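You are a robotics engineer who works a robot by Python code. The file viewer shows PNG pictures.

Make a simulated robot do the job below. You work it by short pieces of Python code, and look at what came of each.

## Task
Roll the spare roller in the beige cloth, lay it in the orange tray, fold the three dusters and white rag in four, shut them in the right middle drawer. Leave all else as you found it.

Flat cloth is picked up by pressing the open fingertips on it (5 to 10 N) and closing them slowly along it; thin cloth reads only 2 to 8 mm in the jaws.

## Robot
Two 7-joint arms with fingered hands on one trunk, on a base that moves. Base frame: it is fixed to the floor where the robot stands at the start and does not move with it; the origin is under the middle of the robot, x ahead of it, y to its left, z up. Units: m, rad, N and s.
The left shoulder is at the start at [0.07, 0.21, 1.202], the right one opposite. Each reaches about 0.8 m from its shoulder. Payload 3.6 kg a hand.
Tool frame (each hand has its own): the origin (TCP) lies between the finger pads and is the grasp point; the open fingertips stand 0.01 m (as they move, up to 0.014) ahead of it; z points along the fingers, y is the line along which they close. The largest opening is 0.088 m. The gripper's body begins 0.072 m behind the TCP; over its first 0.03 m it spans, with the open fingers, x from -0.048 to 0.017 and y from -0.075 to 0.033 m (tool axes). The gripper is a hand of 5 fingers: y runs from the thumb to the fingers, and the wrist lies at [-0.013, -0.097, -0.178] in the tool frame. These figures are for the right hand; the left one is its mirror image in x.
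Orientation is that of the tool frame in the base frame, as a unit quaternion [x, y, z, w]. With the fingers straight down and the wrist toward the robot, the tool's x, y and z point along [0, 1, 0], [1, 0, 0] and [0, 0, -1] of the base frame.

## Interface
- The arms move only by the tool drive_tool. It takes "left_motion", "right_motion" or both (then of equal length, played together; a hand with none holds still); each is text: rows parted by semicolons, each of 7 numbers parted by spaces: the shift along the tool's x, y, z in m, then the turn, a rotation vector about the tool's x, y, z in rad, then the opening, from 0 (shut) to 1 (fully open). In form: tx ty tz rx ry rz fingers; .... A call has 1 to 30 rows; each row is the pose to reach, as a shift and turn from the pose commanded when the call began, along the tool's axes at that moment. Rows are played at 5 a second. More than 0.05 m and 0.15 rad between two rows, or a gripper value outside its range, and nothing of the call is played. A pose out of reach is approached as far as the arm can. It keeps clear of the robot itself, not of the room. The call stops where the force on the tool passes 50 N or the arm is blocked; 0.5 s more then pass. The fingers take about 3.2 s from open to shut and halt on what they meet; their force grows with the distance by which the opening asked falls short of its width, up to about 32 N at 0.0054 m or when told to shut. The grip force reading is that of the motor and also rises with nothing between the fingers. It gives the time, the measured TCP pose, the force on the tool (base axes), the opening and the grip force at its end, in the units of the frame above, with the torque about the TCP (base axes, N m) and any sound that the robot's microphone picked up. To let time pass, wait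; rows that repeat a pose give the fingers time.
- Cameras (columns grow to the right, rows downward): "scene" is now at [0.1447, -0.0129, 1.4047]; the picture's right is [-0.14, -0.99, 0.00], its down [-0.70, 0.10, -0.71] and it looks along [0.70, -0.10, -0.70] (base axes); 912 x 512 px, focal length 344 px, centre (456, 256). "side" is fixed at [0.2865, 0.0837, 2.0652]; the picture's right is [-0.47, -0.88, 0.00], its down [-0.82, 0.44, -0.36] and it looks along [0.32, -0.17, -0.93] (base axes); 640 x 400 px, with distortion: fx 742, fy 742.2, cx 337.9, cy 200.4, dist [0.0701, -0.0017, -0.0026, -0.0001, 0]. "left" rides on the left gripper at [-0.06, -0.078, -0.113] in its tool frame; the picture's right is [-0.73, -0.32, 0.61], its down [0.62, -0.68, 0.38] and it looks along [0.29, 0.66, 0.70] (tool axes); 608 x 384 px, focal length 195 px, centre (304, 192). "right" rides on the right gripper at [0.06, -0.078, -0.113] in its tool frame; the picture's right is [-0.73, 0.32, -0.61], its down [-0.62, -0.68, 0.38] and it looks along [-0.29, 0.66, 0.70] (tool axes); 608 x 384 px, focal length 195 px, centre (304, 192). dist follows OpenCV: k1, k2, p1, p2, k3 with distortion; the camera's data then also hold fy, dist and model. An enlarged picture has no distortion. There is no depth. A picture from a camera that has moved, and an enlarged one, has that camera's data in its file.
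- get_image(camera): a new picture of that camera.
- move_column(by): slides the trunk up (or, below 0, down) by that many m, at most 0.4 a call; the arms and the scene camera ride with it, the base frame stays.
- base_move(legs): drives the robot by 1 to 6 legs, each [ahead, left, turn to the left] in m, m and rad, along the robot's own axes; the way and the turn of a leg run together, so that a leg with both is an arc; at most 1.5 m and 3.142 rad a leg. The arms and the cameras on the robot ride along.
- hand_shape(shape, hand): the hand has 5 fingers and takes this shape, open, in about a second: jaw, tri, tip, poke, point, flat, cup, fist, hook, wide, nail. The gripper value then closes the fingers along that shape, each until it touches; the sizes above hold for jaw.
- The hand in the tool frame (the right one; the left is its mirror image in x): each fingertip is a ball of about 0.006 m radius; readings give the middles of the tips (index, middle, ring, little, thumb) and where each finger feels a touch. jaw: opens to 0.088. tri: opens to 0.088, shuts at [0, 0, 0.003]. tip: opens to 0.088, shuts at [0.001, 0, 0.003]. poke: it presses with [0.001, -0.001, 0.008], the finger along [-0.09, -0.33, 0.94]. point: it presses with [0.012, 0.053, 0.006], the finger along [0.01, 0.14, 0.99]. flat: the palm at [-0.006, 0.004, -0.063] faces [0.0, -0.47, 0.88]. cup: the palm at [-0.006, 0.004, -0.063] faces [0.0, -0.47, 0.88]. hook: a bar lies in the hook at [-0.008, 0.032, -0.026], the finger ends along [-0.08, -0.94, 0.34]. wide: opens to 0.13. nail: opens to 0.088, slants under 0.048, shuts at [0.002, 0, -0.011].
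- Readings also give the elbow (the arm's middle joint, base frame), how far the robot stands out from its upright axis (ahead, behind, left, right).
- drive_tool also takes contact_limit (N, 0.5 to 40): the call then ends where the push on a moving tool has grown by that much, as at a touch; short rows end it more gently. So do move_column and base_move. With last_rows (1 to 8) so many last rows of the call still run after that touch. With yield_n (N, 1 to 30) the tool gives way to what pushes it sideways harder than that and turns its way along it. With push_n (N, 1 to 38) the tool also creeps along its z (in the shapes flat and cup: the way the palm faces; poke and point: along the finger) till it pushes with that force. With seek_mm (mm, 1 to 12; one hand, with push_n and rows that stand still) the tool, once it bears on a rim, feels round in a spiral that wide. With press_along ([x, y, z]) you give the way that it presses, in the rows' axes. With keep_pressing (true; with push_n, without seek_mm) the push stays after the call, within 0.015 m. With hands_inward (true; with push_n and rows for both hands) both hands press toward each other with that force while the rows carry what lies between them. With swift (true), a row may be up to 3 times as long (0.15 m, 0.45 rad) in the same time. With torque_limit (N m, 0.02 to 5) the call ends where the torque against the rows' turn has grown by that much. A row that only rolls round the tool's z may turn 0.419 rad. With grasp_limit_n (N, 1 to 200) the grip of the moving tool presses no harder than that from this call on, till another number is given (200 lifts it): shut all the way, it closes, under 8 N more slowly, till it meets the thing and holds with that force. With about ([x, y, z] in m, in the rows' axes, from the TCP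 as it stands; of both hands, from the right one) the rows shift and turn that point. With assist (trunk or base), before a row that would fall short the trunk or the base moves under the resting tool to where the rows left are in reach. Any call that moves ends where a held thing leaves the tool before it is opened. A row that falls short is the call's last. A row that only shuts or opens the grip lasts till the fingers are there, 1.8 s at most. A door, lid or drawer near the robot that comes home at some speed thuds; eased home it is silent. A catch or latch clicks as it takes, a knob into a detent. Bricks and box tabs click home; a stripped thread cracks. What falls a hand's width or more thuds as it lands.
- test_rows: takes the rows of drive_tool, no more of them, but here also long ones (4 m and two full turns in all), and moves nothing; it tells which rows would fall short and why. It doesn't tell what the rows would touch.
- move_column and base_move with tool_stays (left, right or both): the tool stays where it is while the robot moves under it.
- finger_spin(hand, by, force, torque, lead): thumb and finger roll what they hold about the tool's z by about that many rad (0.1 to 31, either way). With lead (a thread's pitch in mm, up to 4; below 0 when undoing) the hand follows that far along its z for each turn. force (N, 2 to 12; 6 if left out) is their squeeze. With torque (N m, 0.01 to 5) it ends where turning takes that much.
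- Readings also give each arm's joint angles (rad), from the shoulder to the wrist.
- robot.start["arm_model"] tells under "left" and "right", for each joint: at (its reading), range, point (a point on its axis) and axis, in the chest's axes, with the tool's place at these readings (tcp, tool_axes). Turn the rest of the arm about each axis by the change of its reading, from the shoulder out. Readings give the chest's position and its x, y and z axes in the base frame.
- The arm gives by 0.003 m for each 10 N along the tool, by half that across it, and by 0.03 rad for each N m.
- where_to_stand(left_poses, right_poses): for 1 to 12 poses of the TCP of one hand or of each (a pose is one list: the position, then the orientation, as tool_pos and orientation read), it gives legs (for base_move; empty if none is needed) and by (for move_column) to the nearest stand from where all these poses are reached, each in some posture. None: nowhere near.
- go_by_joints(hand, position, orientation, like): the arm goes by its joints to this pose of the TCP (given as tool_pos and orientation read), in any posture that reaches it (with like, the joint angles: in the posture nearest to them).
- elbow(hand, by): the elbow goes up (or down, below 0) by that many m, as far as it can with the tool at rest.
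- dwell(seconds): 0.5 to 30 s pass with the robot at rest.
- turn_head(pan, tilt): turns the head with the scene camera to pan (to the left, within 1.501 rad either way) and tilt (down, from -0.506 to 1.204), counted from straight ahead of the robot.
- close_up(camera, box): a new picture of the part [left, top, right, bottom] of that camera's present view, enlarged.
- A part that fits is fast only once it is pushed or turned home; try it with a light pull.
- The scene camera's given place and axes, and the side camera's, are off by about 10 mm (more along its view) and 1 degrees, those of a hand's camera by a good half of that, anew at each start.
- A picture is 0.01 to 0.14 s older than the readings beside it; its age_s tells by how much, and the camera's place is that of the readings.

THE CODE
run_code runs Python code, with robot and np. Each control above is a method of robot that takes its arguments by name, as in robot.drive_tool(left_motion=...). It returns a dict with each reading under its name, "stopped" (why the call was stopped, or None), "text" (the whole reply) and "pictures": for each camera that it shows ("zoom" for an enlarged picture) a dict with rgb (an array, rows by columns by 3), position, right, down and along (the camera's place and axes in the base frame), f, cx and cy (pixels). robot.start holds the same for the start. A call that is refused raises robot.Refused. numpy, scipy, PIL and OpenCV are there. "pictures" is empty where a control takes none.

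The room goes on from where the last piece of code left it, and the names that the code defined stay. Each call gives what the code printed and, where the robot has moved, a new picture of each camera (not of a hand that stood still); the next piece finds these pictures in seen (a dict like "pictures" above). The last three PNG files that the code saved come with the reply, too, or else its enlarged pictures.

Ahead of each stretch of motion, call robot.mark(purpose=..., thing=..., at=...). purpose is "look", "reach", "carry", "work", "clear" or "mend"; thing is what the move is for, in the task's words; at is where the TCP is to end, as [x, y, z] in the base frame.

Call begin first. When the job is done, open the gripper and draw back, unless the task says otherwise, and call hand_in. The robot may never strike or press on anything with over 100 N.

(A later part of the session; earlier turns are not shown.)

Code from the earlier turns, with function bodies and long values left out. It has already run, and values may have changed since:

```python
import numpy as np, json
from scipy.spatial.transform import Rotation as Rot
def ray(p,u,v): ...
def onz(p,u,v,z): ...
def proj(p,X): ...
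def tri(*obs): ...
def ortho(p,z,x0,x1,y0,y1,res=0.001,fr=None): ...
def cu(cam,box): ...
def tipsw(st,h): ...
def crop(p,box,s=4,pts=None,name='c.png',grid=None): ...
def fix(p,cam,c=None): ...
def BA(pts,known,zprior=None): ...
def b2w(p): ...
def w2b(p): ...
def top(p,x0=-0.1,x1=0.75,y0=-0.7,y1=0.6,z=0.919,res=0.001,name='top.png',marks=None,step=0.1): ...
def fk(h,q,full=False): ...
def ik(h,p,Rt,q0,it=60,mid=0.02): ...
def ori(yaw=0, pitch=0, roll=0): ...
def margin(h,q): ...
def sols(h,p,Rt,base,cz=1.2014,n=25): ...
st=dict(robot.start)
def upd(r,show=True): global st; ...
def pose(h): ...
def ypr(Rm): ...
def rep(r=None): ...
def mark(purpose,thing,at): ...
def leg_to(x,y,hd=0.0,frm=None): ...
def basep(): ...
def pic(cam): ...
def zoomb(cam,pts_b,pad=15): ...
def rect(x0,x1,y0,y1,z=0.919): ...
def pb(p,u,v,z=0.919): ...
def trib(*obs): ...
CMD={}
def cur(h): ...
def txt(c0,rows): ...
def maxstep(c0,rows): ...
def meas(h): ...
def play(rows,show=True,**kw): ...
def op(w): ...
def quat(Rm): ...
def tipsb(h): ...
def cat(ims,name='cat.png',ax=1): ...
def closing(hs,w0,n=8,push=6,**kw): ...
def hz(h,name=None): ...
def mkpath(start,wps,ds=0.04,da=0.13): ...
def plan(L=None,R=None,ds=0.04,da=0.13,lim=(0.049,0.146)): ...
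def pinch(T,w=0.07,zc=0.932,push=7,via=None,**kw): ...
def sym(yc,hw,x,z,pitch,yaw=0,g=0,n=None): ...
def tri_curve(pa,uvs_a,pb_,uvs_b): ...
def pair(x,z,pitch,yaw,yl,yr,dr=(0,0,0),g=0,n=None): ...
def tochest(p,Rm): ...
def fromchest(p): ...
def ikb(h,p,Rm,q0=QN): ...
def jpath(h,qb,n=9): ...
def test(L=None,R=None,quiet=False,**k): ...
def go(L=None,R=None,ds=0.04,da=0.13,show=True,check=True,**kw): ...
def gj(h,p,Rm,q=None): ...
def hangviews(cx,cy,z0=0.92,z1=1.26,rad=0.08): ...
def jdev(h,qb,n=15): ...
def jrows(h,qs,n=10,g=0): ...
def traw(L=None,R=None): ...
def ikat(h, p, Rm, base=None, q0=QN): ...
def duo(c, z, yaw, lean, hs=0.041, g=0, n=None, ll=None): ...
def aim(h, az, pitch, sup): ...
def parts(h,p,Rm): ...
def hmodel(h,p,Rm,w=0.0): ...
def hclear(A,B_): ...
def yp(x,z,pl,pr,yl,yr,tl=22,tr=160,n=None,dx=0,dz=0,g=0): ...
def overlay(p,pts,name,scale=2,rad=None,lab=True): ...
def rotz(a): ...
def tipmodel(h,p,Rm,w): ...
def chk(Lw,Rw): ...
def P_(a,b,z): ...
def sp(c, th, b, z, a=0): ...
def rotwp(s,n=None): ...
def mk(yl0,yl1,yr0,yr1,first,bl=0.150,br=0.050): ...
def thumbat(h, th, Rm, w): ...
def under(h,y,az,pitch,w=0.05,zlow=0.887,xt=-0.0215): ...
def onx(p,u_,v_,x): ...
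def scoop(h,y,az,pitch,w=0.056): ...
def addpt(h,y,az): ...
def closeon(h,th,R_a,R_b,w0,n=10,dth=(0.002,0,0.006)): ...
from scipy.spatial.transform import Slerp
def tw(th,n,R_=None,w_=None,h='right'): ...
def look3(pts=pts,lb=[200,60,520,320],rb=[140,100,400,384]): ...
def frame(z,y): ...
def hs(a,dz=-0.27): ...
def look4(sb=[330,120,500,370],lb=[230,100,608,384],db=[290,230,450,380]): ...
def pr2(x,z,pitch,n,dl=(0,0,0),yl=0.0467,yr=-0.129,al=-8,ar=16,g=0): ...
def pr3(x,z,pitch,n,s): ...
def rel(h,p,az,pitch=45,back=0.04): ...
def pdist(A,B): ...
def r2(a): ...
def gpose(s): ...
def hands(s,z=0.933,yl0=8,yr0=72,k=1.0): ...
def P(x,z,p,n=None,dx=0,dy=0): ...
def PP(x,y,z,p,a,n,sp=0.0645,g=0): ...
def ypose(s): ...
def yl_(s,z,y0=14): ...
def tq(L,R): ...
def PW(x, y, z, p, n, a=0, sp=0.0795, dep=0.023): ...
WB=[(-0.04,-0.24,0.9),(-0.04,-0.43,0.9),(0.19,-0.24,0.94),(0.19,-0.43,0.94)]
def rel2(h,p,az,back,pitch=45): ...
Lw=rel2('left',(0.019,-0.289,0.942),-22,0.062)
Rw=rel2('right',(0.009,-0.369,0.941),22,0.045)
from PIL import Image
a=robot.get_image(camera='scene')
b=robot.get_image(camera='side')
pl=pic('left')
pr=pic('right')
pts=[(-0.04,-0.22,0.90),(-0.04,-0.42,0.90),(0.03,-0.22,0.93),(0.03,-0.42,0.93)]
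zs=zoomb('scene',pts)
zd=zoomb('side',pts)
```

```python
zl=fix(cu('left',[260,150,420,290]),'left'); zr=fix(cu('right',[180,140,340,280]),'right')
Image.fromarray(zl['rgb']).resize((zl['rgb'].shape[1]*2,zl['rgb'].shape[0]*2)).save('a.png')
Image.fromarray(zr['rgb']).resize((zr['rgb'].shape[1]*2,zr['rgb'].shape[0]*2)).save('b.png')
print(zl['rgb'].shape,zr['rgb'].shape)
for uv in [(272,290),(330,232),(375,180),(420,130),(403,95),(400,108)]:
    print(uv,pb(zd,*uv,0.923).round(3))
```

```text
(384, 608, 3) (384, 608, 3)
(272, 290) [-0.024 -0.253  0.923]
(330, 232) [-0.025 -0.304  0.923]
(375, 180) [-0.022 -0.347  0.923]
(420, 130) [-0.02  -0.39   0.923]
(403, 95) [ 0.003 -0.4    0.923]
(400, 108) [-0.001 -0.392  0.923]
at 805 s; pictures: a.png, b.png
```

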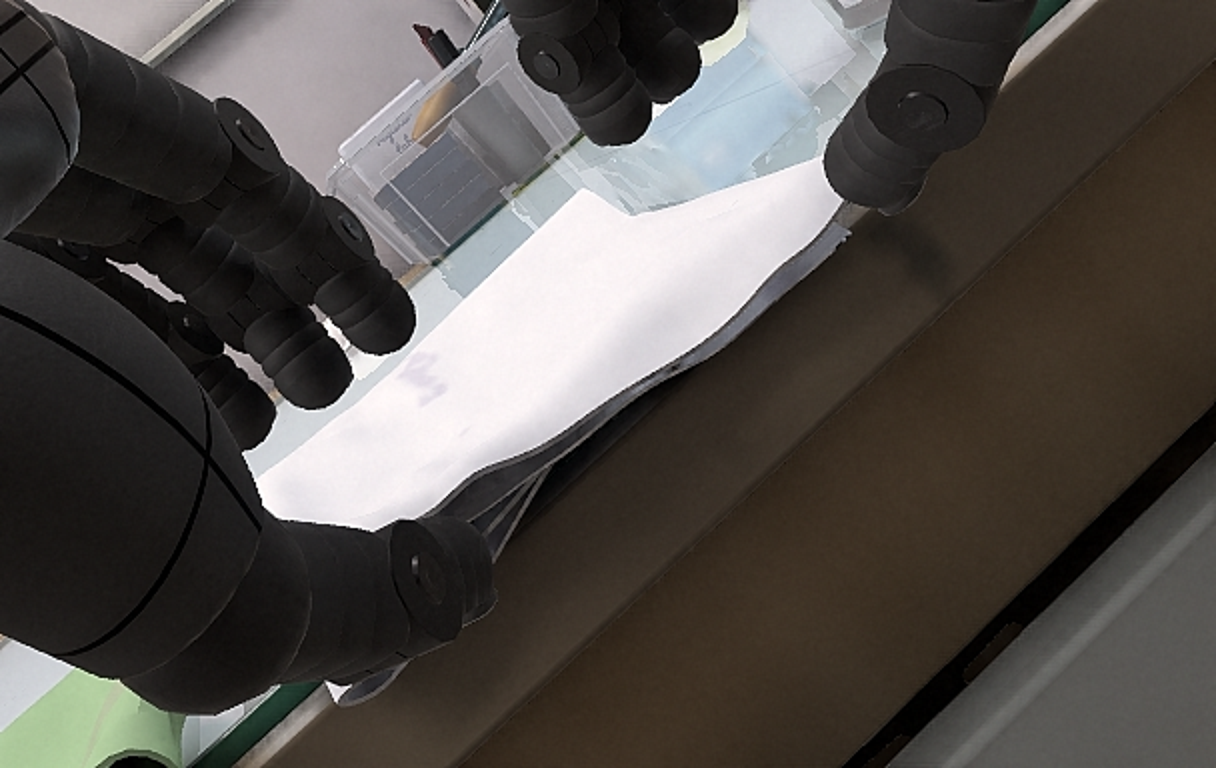

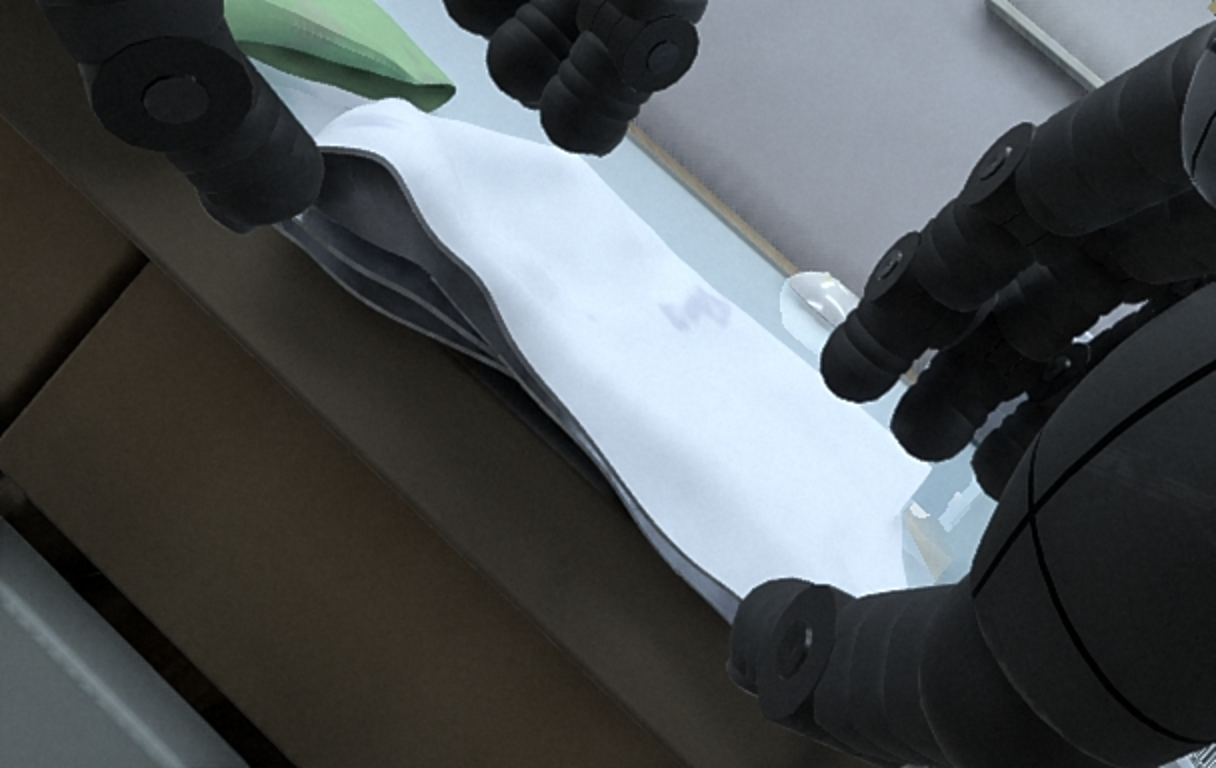

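```python
import linecache
ks=[k for k in linecache.cache if not k.endswith('.py')]
print(len(ks),ks[-3:])
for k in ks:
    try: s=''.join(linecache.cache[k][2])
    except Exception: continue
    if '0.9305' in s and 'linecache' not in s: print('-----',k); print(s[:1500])
```

```text
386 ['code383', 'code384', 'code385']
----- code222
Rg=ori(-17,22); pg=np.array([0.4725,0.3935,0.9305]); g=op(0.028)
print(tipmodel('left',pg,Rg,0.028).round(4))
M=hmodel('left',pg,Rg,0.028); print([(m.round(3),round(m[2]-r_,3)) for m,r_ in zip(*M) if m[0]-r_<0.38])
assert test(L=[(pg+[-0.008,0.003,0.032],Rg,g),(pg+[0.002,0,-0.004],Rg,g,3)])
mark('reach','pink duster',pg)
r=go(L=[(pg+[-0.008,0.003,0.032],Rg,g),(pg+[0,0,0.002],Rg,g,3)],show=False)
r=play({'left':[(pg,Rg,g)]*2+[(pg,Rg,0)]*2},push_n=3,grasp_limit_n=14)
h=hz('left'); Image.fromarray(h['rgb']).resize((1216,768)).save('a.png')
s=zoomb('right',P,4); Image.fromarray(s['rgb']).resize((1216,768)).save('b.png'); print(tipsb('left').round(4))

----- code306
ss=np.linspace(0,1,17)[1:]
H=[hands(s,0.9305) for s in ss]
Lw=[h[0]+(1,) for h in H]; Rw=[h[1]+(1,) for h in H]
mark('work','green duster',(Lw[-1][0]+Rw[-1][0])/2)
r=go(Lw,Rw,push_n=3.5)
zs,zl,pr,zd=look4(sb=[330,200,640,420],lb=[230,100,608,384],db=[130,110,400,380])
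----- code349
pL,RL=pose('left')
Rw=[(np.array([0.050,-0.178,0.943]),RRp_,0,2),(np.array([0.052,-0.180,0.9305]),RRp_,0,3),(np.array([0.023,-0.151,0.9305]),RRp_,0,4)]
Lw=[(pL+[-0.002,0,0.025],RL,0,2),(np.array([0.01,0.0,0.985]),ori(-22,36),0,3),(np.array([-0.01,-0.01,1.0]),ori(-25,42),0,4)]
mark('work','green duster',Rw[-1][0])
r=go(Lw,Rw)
at 805 s; pictures: none, as the robot has not moved
```

```python
Rp_=ori(20,25); pL,RL=pose('left'); gl=CMD['left'][2]
Rw=[(np.array([-0.015,-0.352,0.972]),ori(21,36),op(0.012),3),(np.array([0.040,-0.336,0.958]),Rp_,0,3),(np.array([0.043,-0.335,0.9305]),Rp_,0,4),(np.array([0.026,-0.335,0.9305]),Rp_,0,3)]
Lw=[(np.array([-0.075,-0.262,0.965]),RL,gl,3),(np.array([-0.082,-0.225,0.985]),RL,gl,3),(np.array([-0.085,-0.20,0.995]),RL,gl,4),(np.array([-0.085,-0.20,0.995]),RL,gl,3)]
print(test(Lw,Rw),chk(Lw,Rw))
mark('reach','white rag',Rw[2][0])
r=go(Lw[:3],Rw[:3],show=False)
mark('work','white rag',Rw[3][0])
r=go(None,Rw[3:])
WB=[(-0.06,-0.22,0.9),(-0.06,-0.43,0.9),(0.17,-0.22,0.94),(0.17,-0.43,0.94)]
zs,zl,zr,zd=look3(WB,lb=[290,130,490,300],rb=[110,100,380,384])
```

```text
13 rows: left hand would fall short: row 3, 4, 5, 6, 7, 8, 9, 10, 11, 12, 13 (row 3: joint 4 at its end (1 is at the shoulder); short by 0.007 m and 0.0 rad; the last pose is in reach with the trunk moved by 0.1 m; with assist the robot looks for a place from which the rows are in reach)
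False (13, np.float64(0.081), np.float64(0.197), np.float64(0.03), 0)
10 rows: left hand would fall short: row 3, 4, 5, 6, 7, 8, 9, 10 (row 3: joint 4 at its end (1 is at the shoulder); short by 0.007 m and 0.0 rad; the last pose is in reach with the trunk moved by 0.1 m; with assist the robot looks for a place from which the rows are in reach)
Traceback (most recent call last):
  File "code388", line 6, in <module>
    r=go(Lw[:3],Rw[:3],show=False)
  File "code97", line 9, in go
    if check and not test(L,R,quiet=True,ds=ds,da=da): raise RuntimeError('not in reach; nothing moved')
                                                       ^^^^^^^^^^^^^^^^^^^^^^^^^^^^^^^^^^^^^^^^^^^^^^^^^
RuntimeError: not in reach; nothing moved
at 805 s; pictures: scene, side
```

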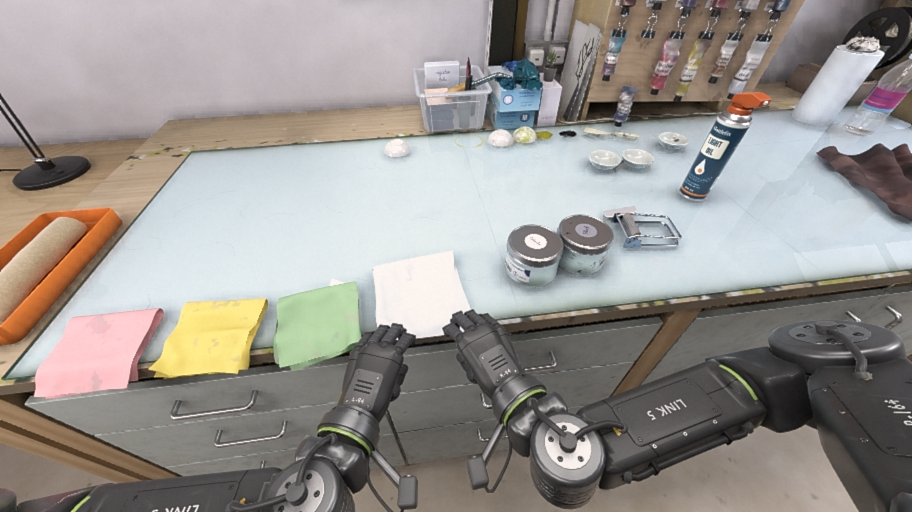

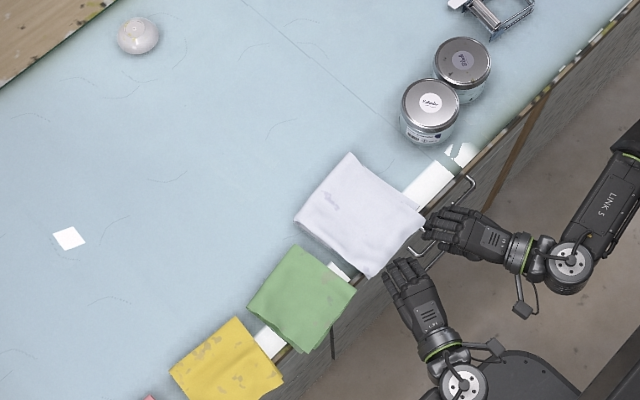

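```python
c=[round(hclear(hmodel('right',a[0],a[1],a[2]*0.088),hmodel('left',pL,RL,0.028)),3) for a in plan(None,Rw)['right']]; print(c)
assert min(c)>0.012
mark('reach','white rag',Rw[2][0])
r=go(None,Rw[:3],show=False)
mark('work','white rag',Rw[3][0])
r=go(None,Rw[3:])
WB=[(-0.06,-0.22,0.9),(-0.06,-0.43,0.9),(0.17,-0.22,0.94),(0.17,-0.43,0.94)]
zs,zl,zr,zd=look3(WB,lb=[260,150,420,290],rb=[110,100,380,384])
```

```text
[np.float64(0.022), np.float64(0.029), np.float64(0.042), np.float64(0.032), np.float64(0.013), np.float64(0.004), np.float64(0.002), np.float64(0.002), np.float64(0.003), np.float64(0.005), np.float64(0.005), np.float64(0.007), np.float64(0.01)]
Traceback (most recent call last):
  File "code389", line 2, in <module>
    assert min(c)>0.012
           ^^^^^^^^^^^^
AssertionError
at 805 s; pictures: none, as the robot has not moved
```

```python
Ra=ori(-34,43)
Lw=[(np.array([-0.062,-0.27,0.962]),ori(-28,44),gl,3),(np.array([-0.062,-0.245,0.972]),Ra,gl,3),(np.array([-0.062,-0.245,0.972]),Ra,gl,4)]
ok=test(Lw,Rw[:3]); c=chk(Lw,Rw[:3]); print(ok,c)
assert ok and c[3]>0.012
mark('reach','white rag',Rw[2][0])
r=go(Lw,Rw[:3],show=False)
mark('work','white rag',Rw[3][0])
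r=go(None,Rw[3:])
WB=[(-0.06,-0.22,0.9),(-0.06,-0.43,0.9),(0.17,-0.22,0.94),(0.17,-0.43,0.94)]
zs,zl,zr,zd=look3(WB,lb=[280,130,480,290],rb=[110,100,380,384])
```

```text
10 rows: every row is in reach
True (10, np.float64(0.078), np.float64(0.144), np.float64(0.031), 0)
t=809.5 stop=None base=[-0.471 -0.331  0.   ] cz=1.194
  L p=[-0.063  -0.2445  0.9723] ypr=[-34.   42.9  -0.2] w=0.0283 g=0.0 F=[-1.4  0.1 -0.8] q=[0.87, 1.17, -1.57, 2.5, -0.59, -0.78, 1.61]
  R p=[ 0.0263 -0.3357  0.9312] ypr=[20.1 24.8  0. ] w=0.0000 g=13.9 F=[0.2 0.4 5.1] q=[1.06, 0.61, -1.52, 2.12, 0.04, -1.21, 1.36]
  | right joints allow a turn about the tool's z of: [0.175, -1.396]
at 811 s; pictures: scene, right, left, side, a.png, b.png, c.png
```

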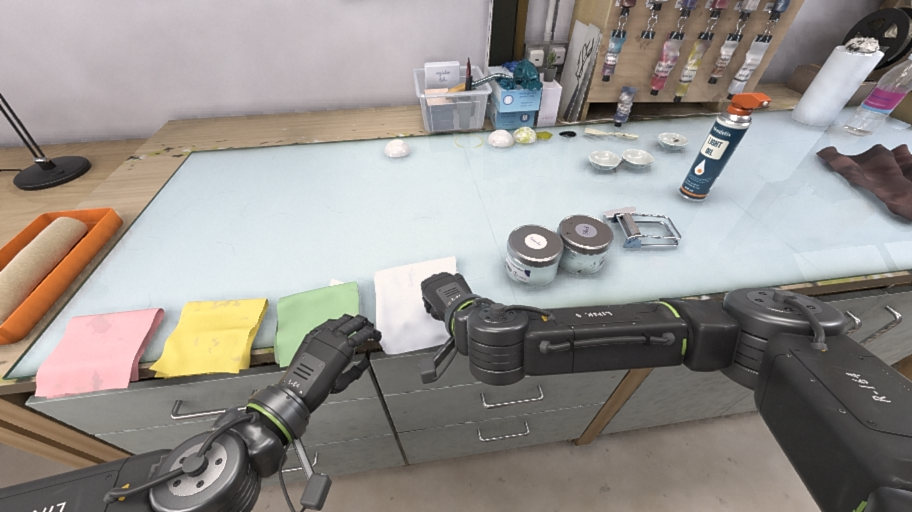

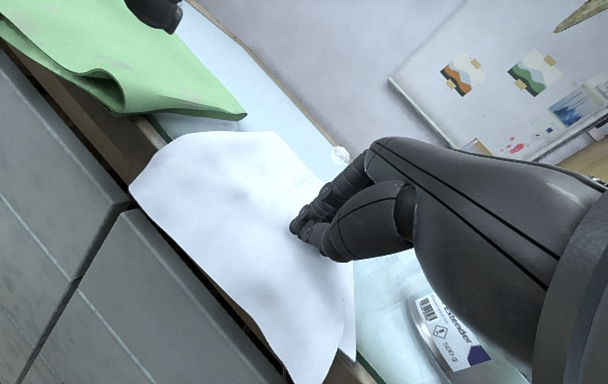

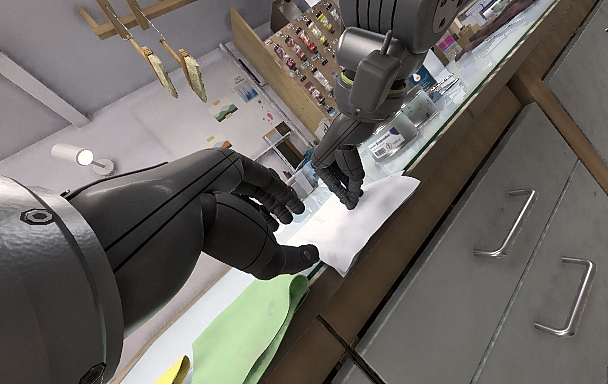

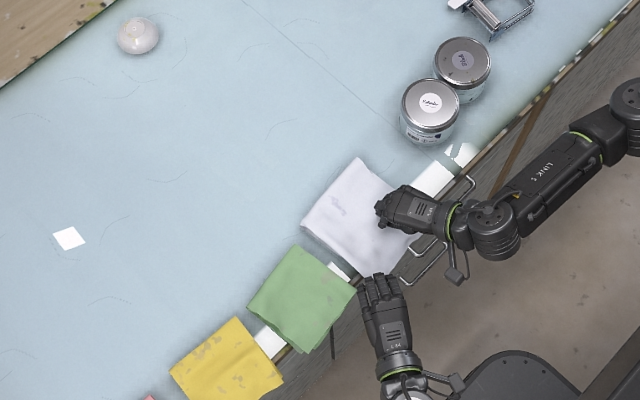

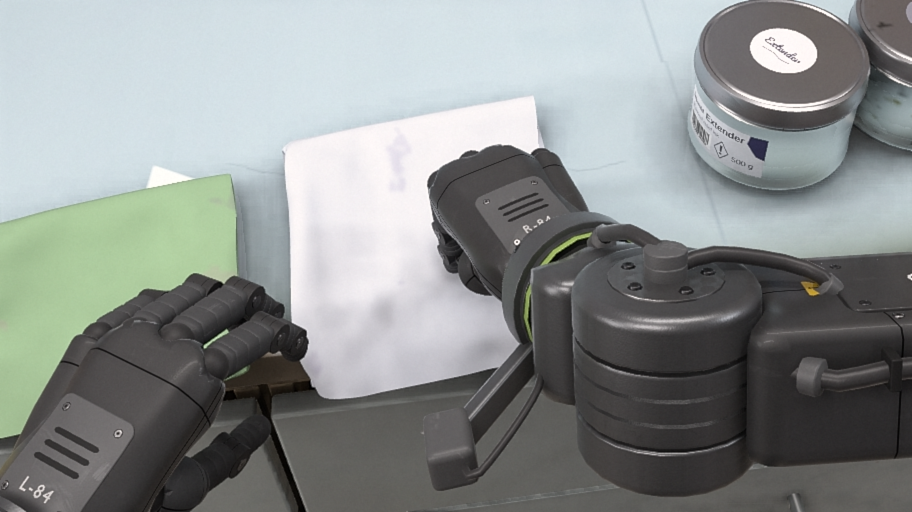

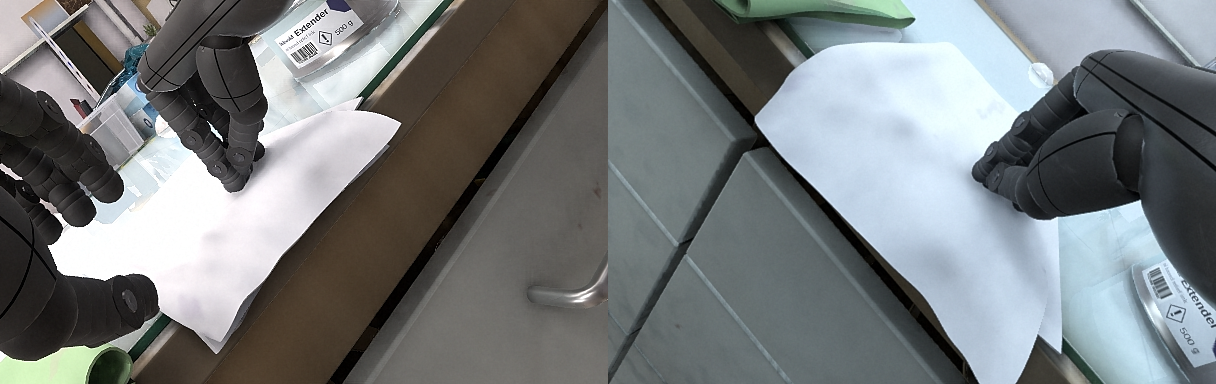

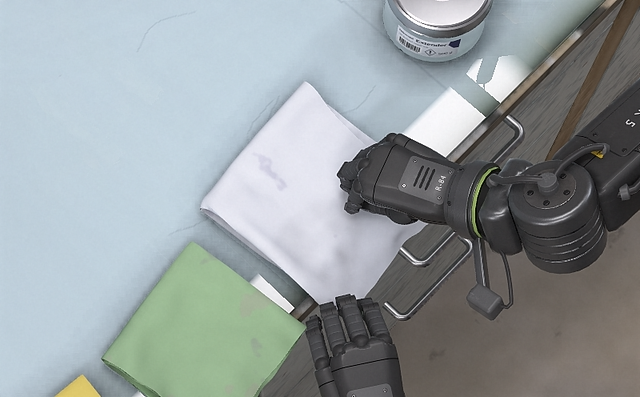

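```python
print('left corner',trib((zl,218,353),(zr,755-608,122),(zs,325,398)))
print('right top corner',trib((zl,401,123),(zd,423,224)))
print('lower right corner',trib((zl,362,98),(zr,1060-608,353)))
print(tri_curve(zr,[(790-608,170),(850-608,232),(905-608,282),(945-608,330)],zl,[(218,353),(255,290),(290,245),(330,203),(365,170),(401,123)]).round(4))
HB=[(-0.04,-0.41,0.55),(-0.04,-0.60,0.55),(0.03,-0.41,0.61),(0.03,-0.60,0.61)]
hs_=zoomb('scene',HB,pad=25); hl_=zoomb('left',HB,pad=12); hd_=zoomb('side',HB,pad=10)
HP=[(-0.02,-0.436,0.578),(-0.02,-0.506,0.578),(-0.02,-0.576,0.578),(0.02,-0.436,0.578),(0.02,-0.576,0.578)]
overlay(hs_,HP,'a.png',1); overlay(hl_,HP,'b.png',2); overlay(hd_,HP,'c.png',2)
```

```text
left corner (array([-0.0275, -0.2552,  0.9001]), [0.0039, 0.0004, 0.0038])
right top corner (array([-0.033 , -0.3767,  0.909 ]), [0.0087, 0.0087])
lower right corner (array([-0.01  , -0.4017,  0.9203]), [0.0002, 0.0002])
[[-0.0387 -0.2842  0.9132  0.    ]
 [-0.0364 -0.3117  0.9121  0.    ]
 [-0.0295 -0.3374  0.9067  0.0001]
 [-0.0271 -0.3607  0.903   0.0001]]
at 813 s; pictures: a.png, b.png, c.png
```

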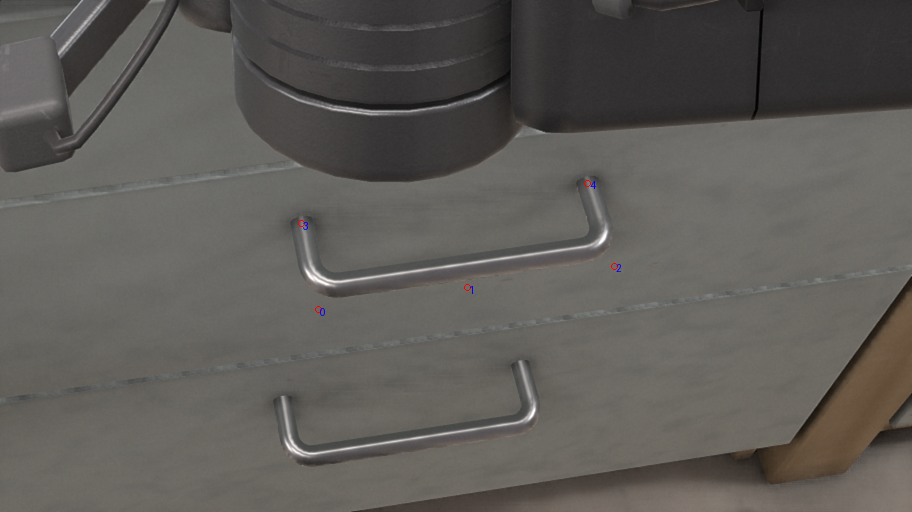

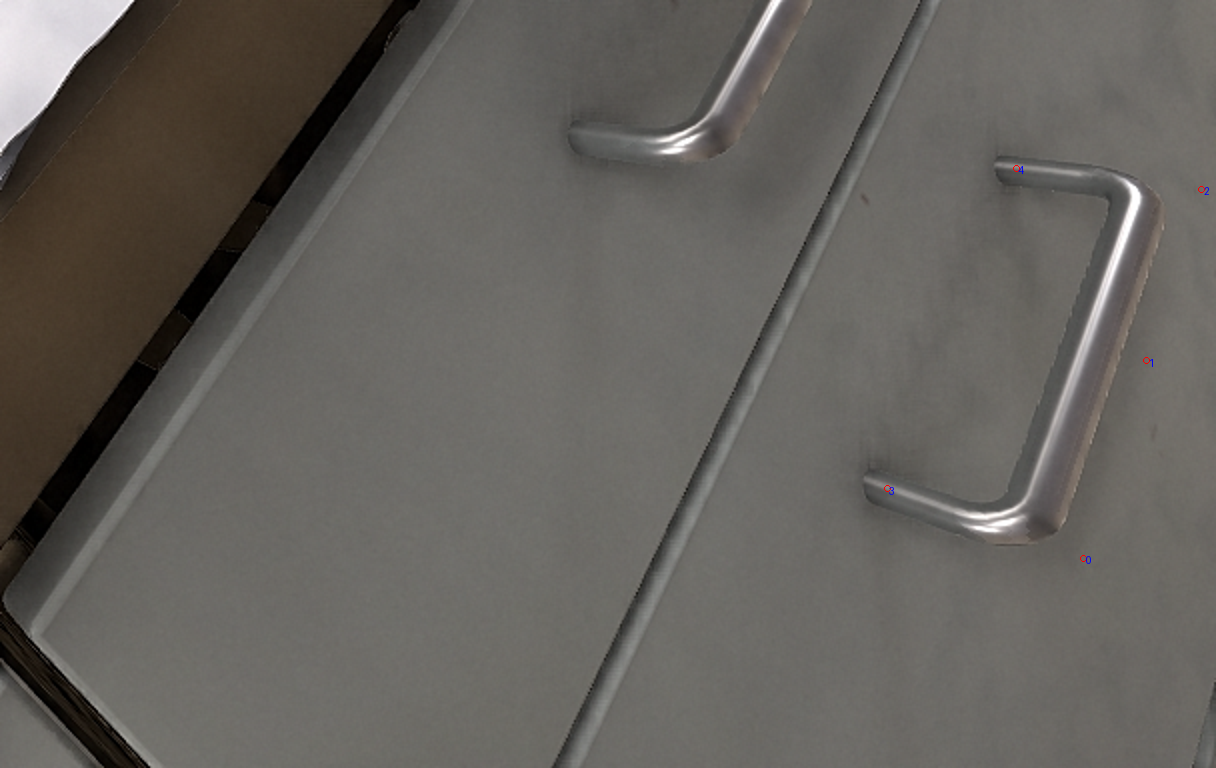

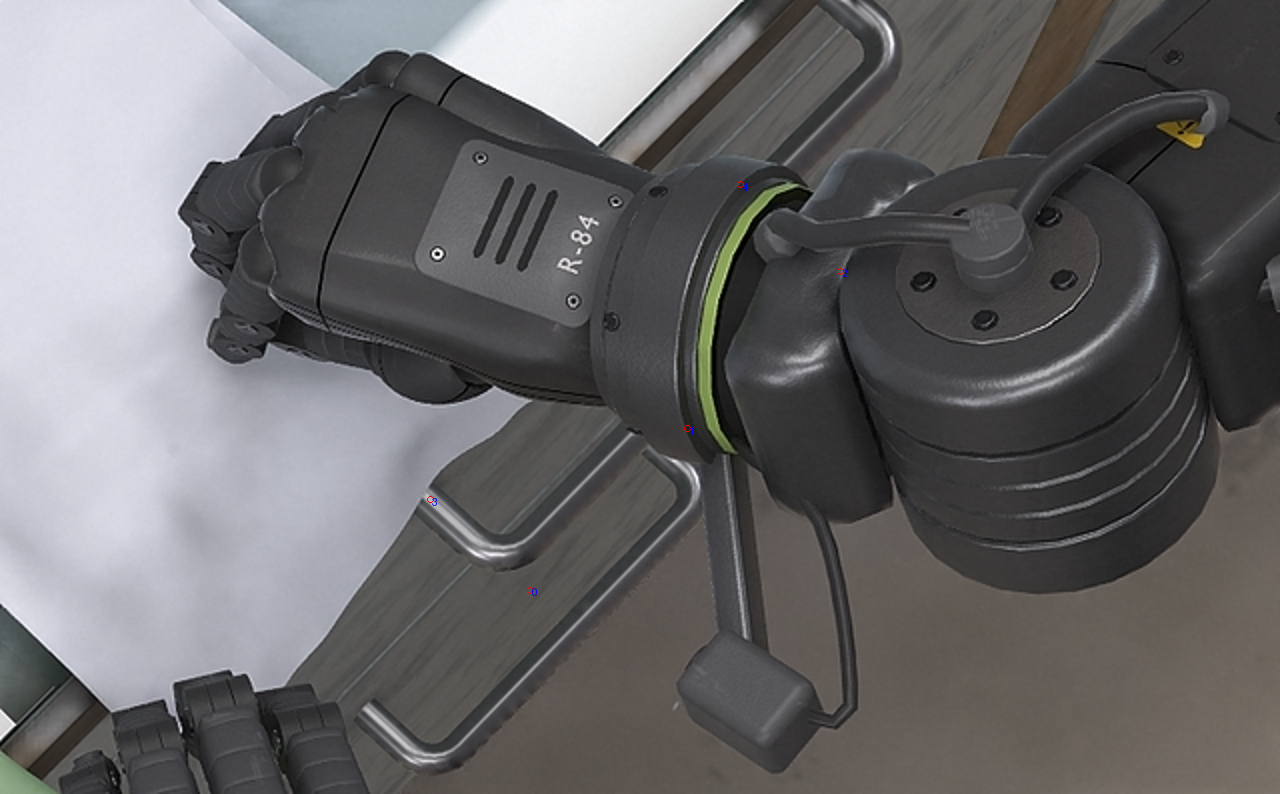

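```python
print(trib((hs_,300,219),(hl_,868/2,487/2)),trib((hs_,587,181),(hl_,998/2,170/2)))
print(tri_curve(hs_,[(380,278),(466,267),(560,254)],hl_,[(1040/2,500/2),(1090/2,355/2),(1138/2,205/2)]).round(4))
print(tri_curve(hl_,[(1058/2,450/2),(1075/2,400/2)],hd_,[(520/2,540/2),(575/2,487/2),(630/2,432/2)]).round(4))
def ikc(h,p,Rm,base,cz,q0):
    pc=np.array(p)-np.array([base[0],base[1],cz]); return ik(h,pc,Rm,q0,it=120)
def fkc(h,q,base,cz):
    T,Rt,P,A=fk(h,q,True); o=np.array([base[0],base[1],cz]); return T+o,P[3]+o,P[5]+o
q=np.array(st['right_joint angles'])
for base,cz in [((-0.55,-0.15),1.08),((-0.55,-0.15),1.02),((-0.53,-0.12),1.05)]:
  for az,pitch in [(0,40),(0,25),(-10,35)]:
    q=np.array(st['right_joint angles']); out=[]
    for x,z in [(-0.08,0.8),(-0.05,0.65),(-0.008,0.58),(-0.1,0.58),(-0.2,0.58),(-0.28,0.58),(-0.36,0.58)]:
        q,ep,er=ikc('right',(x,-0.5,z),ori(az,pitch),base,cz,q); out.append(f"{ep*1000:.0f}/{margin('right',q):.2f}")
    print(base,cz,az,pitch,out,q.round(2),[v.round(2) for v in fkc('right',q,base,cz)[1:]])
```

```text
(array([ 0.0246, -0.4359,  0.5752]), [0.001, 0.001]) (array([ 0.024 , -0.5767,  0.575 ]), [0.0016, 0.0016])
[[-0.0111 -0.4666  0.5813  0.    ]
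 [-0.015  -0.5052  0.5897  0.    ]
 [-0.0188 -0.547   0.599   0.    ]]
[[-0.0075 -0.4701  0.5734  0.    ]
 [-0.008  -0.4882  0.5745  0.    ]]
(-0.55, -0.15) 1.08 0 40 ['0/0.36', '0/0.72', '0/0.33', '0/0.42', '0/0.41', '0/0.31', '0/0.16'] [-0.63  1.04 -0.9   1.6  -1.77 -1.26  2.67] [array([-0.57, -0.61,  0.93]), array([-0.55, -0.51,  0.65])]
(-0.55, -0.15) 1.08 0 25 ['0/0.32', '0/0.81', '0/1.14', '0/0.91', '0/0.52', '0/0.31', '0/0.23'] [-0.93 -0.    0.5   1.83 -1.13  0.5   1.3 ] [array([-0.71, -0.37,  0.87]), array([-0.52, -0.51,  0.7 ])]
(-0.55, -0.15) 1.08 -10 35 ['0/0.29', '0/0.72', '0/0.92', '0/0.85', '0/0.62', '0/0.40', '0/0.21'] [-0.73  1.   -0.77  1.73 -1.59 -1.2   2.53] [array([-0.59, -0.61,  0.93]), array([-0.54, -0.48,  0.67])]
(-0.55, -0.15) 1.02 0 40 ['0/0.23', '0/0.69', '0/0.78', '0/0.71', '0/0.51', '0/0.25', '0/0.06'] [-0.72  1.24 -0.92  1.87 -1.67 -1.35  2.57] [array([-0.55, -0.64,  0.92]), array([-0.55, -0.51,  0.65])]
(-0.55, -0.15) 1.02 0 25 ['0/0.23', '0/0.63', '0/0.98', '0/0.71', '0/0.40', '0/0.14', '0/0.18'] [-0.97 -0.12  0.64  2.07 -1.43  0.62  1.63] [array([-0.72, -0.34,  0.83]), array([-0.52, -0.51,  0.7 ])]
(-0.55, -0.15) 1.02 -10 35 ['0/0.16', '0/0.59', '0/0.90', '0/0.73', '0/0.42', '0/0.18', '0/0.08'] [-0.82  1.2  -0.79  1.99 -1.48 -1.33  2.44] [array([-0.56, -0.64,  0.92]), array([-0.54, -0.48,  0.67])]
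(-0.53, -0.12) 1.05 0 40 ['0/0.30', '0/0.59', '0/0.36', '0/0.40', '0/0.36', '0/0.22', '0/0.06'] [-0.74  1.16 -0.89  1.67 -1.75 -1.35  2.72] [array([-0.54, -0.6 ,  0.93]), array([-0.55, -0.51,  0.65])]
(-0.53, -0.12) 1.05 0 25 ['0/0.28', '0/0.71', '0/1.09', '0/0.78', '0/0.38', '0/0.20', '0/0.26'] [-0.89 -0.11  0.73  1.88 -1.31  0.73  1.48] [array([-0.69, -0.32,  0.84]), array([-0.52, -0.51,  0.7 ])]
(-0.53, -0.12) 1.05 -10 35 ['0/0.22', '0/0.64', '0/1.04', '0/0.73', '0/0.43', '0/0.29', '0/0.10'] [-0.81  1.15 -0.8   1.8  -1.55 -1.32  2.6 ] [array([-0.55, -0.6 ,  0.94]), array([-0.54, -0.48,  0.67])]
at 813 s; pictures: none, as the robot has not moved
```

```python
qR=np.array(st['right_joint angles']); qL=np.array(st['left_joint angles'])
def chain(h,q,poses,base,cz):
    worst=9; err=0; prev=None
    for p,Rm in poses:
        if prev is None: seq=[(np.array(p,float),Rm)]
        else:
            S_=Slerp([0,1],Rot.from_matrix([prev[1],Rm])); seq=[(prev[0]+(np.array(p)-prev[0])*s,S_(s).as_matrix()) for s in (0.5,1.0)]
        for pp,RR_ in seq:
            q,ep,er=ik(h,pp-np.array([base[0],base[1],cz]),RR_,q,it=40); worst=min(worst,margin(h,q)); err=max(err,ep+0.1*er)
        prev=(np.array(p,float),Rm)
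    return f"{err*1000:.0f}/{worst:.2f}",q
def pick(y,az): return [((-0.05,y,0.90),ori(az,58)),((-0.02,y,0.955),ori(az,58)),((-0.008,y,0.945),ori(az,43)),((-0.03,y,1.06),ori(az,35))]
for base in [(-0.55,-0.12),(-0.55,-0.2),(-0.55,-0.28)]:
  for cz in [1.12,1.05,0.98]:
    o=[]
    o.append('pull '+chain('right',qR,[((-0.08,-0.5,0.8),ori(0,30)),((-0.008,-0.506,0.575),ori(0,32)),((-0.34,-0.506,0.575),ori(0,32))],base,cz)[0])
    for nm,h,y,az in [('Rw','right',-0.32,12),('Rg','right',-0.17,15),('Ry','right',0.01,22),('Rp','right',0.17,28),('Ly','left',0.01,-12),('Lp','left',0.17,-8)]:
        o.append(nm+' '+chain(h,qR if h=='right' else qL,pick(y,az),base,cz)[0])
    for nm,h,x,y0,y1,az in [('R1','right',-0.09,-0.29,-0.42,80),('R2','right',-0.21,-0.45,-0.58,80),('R3','right',-0.21,-0.29,-0.42,80),('L1','left',-0.09,-0.53,-0.40,-80),('L2','left',-0.21,-0.53,-0.40,-80)]:
        o.append(nm+' '+chain(h,qR if h=='right' else qL,[((-0.1,-0.3,0.95),ori(az/3,25)),((x,y0,0.66),ori(az,12)),((x,y1,0.51),ori(az,18))],base,cz)[0])
    print(base,cz,' '.join(o))
```

```text
(-0.55, -0.12) 1.12 pull 0/0.04 Rw 0/0.15 Rg 0/0.03 Ry 41/0.03 Rp 0/0.11 Ly 0/0.14 Lp 0/0.22 R1 52/0.05 R2 56/0.05 R3 0/0.05 L1 360/0.03 L2 299/0.03
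(-0.55, -0.12) 1.05 pull 0/0.21 Rw 0/0.14 Rg 2/0.03 Ry 19/0.03 Rp 0/0.12 Ly 0/0.13 Lp 0/0.21 R1 0/0.03 R2 57/0.03 R3 0/0.03 L1 367/0.03 L2 198/0.03
(-0.55, -0.12) 0.98 pull 0/0.07 Rw 0/0.04 Rg 0/0.06 Ry 3/0.03 Rp 0/0.11 Ly 0/0.03 Lp 0/0.12 R1 0/0.09 R2 18/0.03 R3 0/0.09 L1 328/0.03 L2 166/0.03
(-0.55, -0.2) 1.12 pull 0/0.33 Rw 0/0.11 Rg 35/0.03 Ry 23/0.03 Rp 160/0.03 Ly 0/0.16 Lp 0/0.36 R1 26/0.03 R2 18/0.03 R3 0/0.03 L1 234/0.03 L2 33/0.03
(-0.55, -0.2) 1.05 pull 0/0.19 Rw 0/0.14 Rg 93/0.03 Ry 7/0.03 Rp 155/0.03 Ly 0/0.15 Lp 0/0.37 R1 7/0.03 R2 7/0.03 R3 7/0.03 L1 151/0.03 L2 0/0.07
(-0.55, -0.2) 0.98 pull 0/0.08 Rw 0/0.03 Rg 150/0.03 Ry 0/0.05 Rp 175/0.03 Ly 0/0.05 Lp 0/0.28 R1 0/0.07 R2 0/0.07 R3 0/0.03 L1 55/0.03 L2 0/0.09
(-0.55, -0.28) 1.12 pull 0/0.28 Rw 50/0.03 Rg 24/0.03 Ry 0/0.05 Rp 385/0.03 Ly 0/0.25 Lp 6/0.03 R1 11/0.11 R2 0/0.11 R3 0/0.11 L1 47/0.03 L2 0/0.09
(-0.55, -0.28) 1.05 pull 0/0.12 Rw 56/0.03 Rg 70/0.03 Ry 0/0.05 Rp 369/0.03 Ly 0/0.24 Lp 6/0.03 R1 0/0.09 R2 6/0.03 R3 0/0.09 L1 0/0.04 L2 0/0.14
(-0.55, -0.28) 0.98 pull 12/0.03 Rw 30/0.03 Rg 112/0.03 Ry 0/0.04 Rp 313/0.03 Ly 0/0.15 Lp 5/0.03 R1 0/0.14 R2 0/0.03 R3 0/0.07 L1 0/0.05 L2 0/0.21
at 813 s; pictures: none, as the robot has not moved
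```

```python
pR,RR=pose('right')
Rw=[(pR+[-0.002,0,0.028],RR,0,2),(np.array([-0.005,-0.39,0.985]),ori(20,28),op(0.012),3),(np.array([-0.035,-0.50,0.98]),ori(12,30),op(0.026),4)]
mark('clear','white rag',Rw[-1][0])
r=go(None,Rw,show=False)
mark('reach','right middle drawer',(-0.008,-0.506,0.575))
upd(robot.base_move(legs=[leg_to(-0.55,-0.20)]),False)
upd(robot.move_column(by=-0.13)); print(st['stands out'])
```

```text
9 rows: right hand would fall short: row 8, 9 (row 8: joint 4 at its end (1 is at the shoulder); short by 0.02 m and 0.035 rad; the last pose is in reach with the trunk moved by 0.05 m; with assist the robot looks for a place from which the rows are in reach)
Traceback (most recent call last):
  File "code394", line 4, in <module>
    r=go(None,Rw,show=False)
  File "code97", line 9, in go
    if check and not test(L,R,quiet=True,ds=ds,da=da): raise RuntimeError('not in reach; nothing moved')
                                                       ^^^^^^^^^^^^^^^^^^^^^^^^^^^^^^^^^^^^^^^^^^^^^^^^^
RuntimeError: not in reach; nothing moved
at 813 s; pictures: scene, side
```

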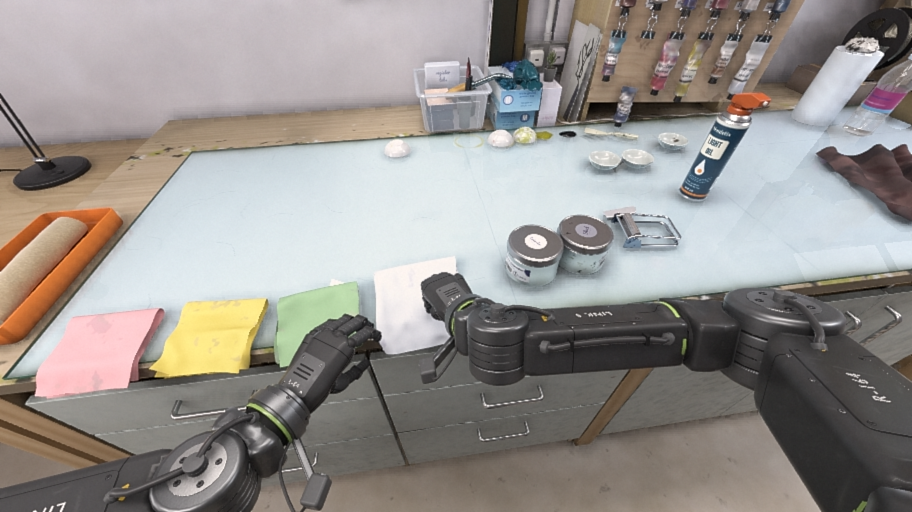

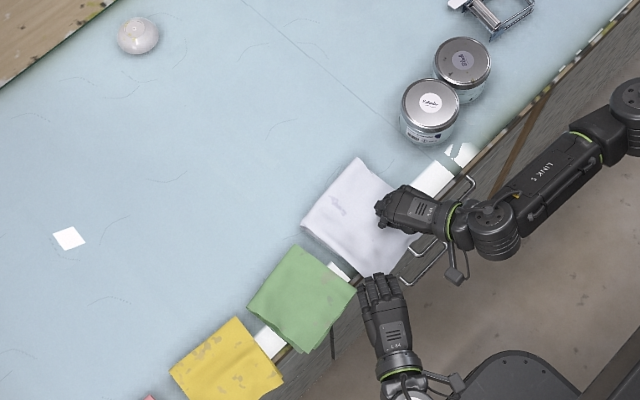

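```python
Rw=[(pR+[-0.002,0,0.026],RR,0,2),(np.array([0.0,-0.38,0.972]),ori(20,27),op(0.012),3),(np.array([-0.022,-0.44,0.965]),ori(18,28),op(0.026),3)]
mark('clear','white rag',Rw[-1][0])
r=go(None,Rw,show=False)
mark('reach','right middle drawer',(-0.008,-0.506,0.575))
upd(robot.base_move(legs=[leg_to(-0.55,-0.20)]),False)
assert pose('right')[0][0]<-0.085
upd(robot.move_column(by=-0.13)); print(st['stands out'])
```

```text
t=820.3 stop=None base=[-0.551 -0.201  0.002] cz=1.064
  L p=[-0.1423 -0.113   0.8434] ypr=[-34.   43.   -0.1] w=0.0283 g=0.1 F=[-1.3  0.2  0.4] q=[0.88, 1.17, -1.57, 2.5, -0.59, -0.78, 1.61]
  R p=[-0.1016 -0.3079  0.8353] ypr=[18.1 28.  -0.3] w=0.0263 g=0.0 F=[-1.1  0.2  2.3] q=[1.05, 1.02, -1.53, 2.47, -0.03, -1.16, 1.41]
[0.49, 0.27, 0.54, 0.52]
at 820 s; pictures: scene, right, left, side
```

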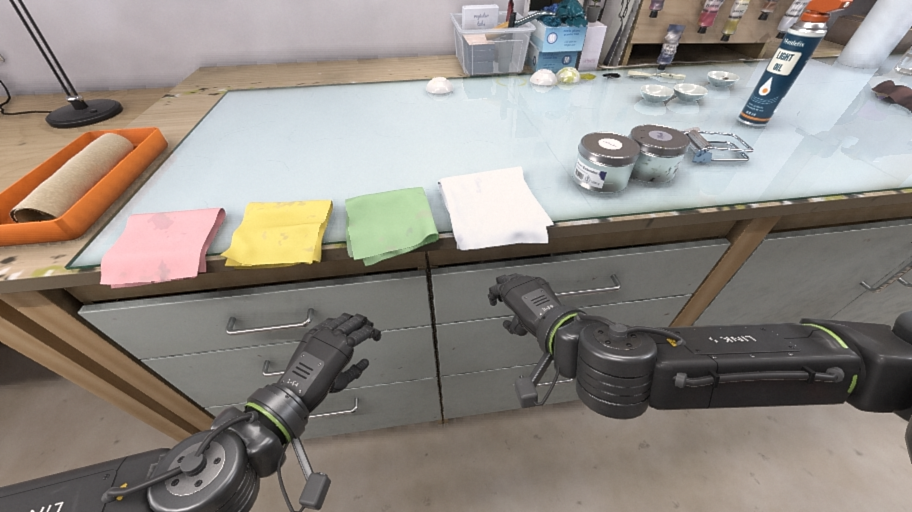

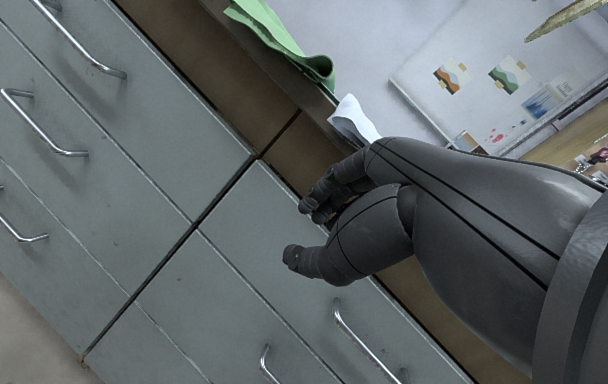

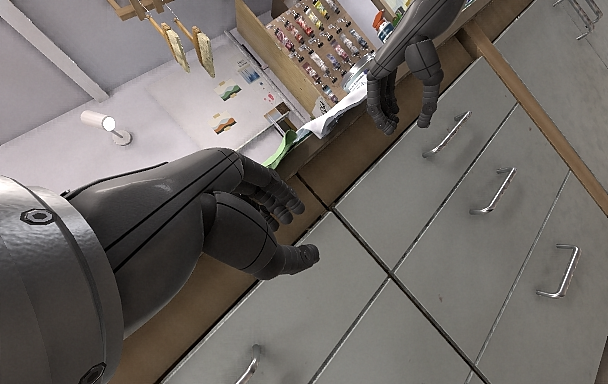

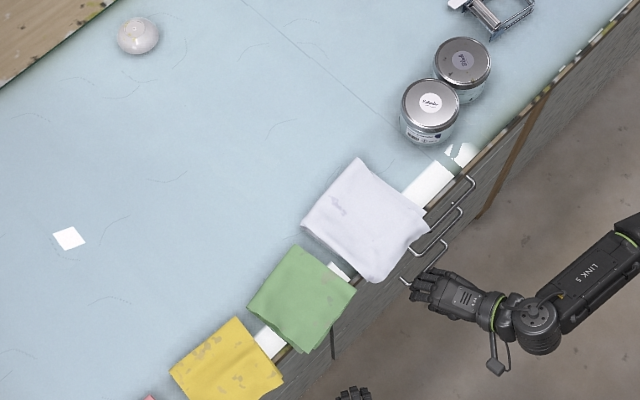

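```python
BAR=np.array([-0.008,-0.497,0.5745]); Rh=ori(0,35); g=op(0.026)
pre=BAR-0.04*Rh[:,2]
Rw=[(np.array([-0.085,-0.42,0.72]),ori(8,32),g,5),(pre,Rh,g,5)]
print(test(None,Rw+[(BAR,Rh,g,3),(BAR+[-0.33,0,0],Rh,0,12)]))
mark('reach','right middle drawer',BAR)
r=go(None,Rw)
pr=pic('right'); HP=[(-0.008,-0.45,0.5745),(-0.008,-0.506,0.5745),(-0.008,-0.56,0.5745),(0.0245,-0.436,0.575),(0.0245,-0.5765,0.575)]
overlay(pr,HP,'a.png',2)
hl_=zoomb('left',HP+[pre],pad=12); overlay(hl_,HP,'b.png',2)
```

```text
25 rows: every row is in reach
True
t=822.8 stop=None base=[-0.551 -0.201  0.002] cz=1.064
  L p=[-0.1424 -0.1133  0.8426] ypr=[-34.   42.9  -0.2] w=0.0283 g=0.1 F=[-0.9  0.5  0.1] q=[0.87, 1.17, -1.57, 2.5, -0.59, -0.78, 1.61]
  R p=[-0.0314 -0.4972  0.6053] ypr=[ 0.  34.9  0.3] w=0.0263 g=0.1 F=[-1.1  0.1  2.6] q=[0.62, 0.97, -1.56, 1.56, -0.92, -0.83, 2.29]
  | right joints allow a turn about the tool's z of: [2.094, -1.745]
at 823 s; pictures: scene, right, side, a.png, b.png
```

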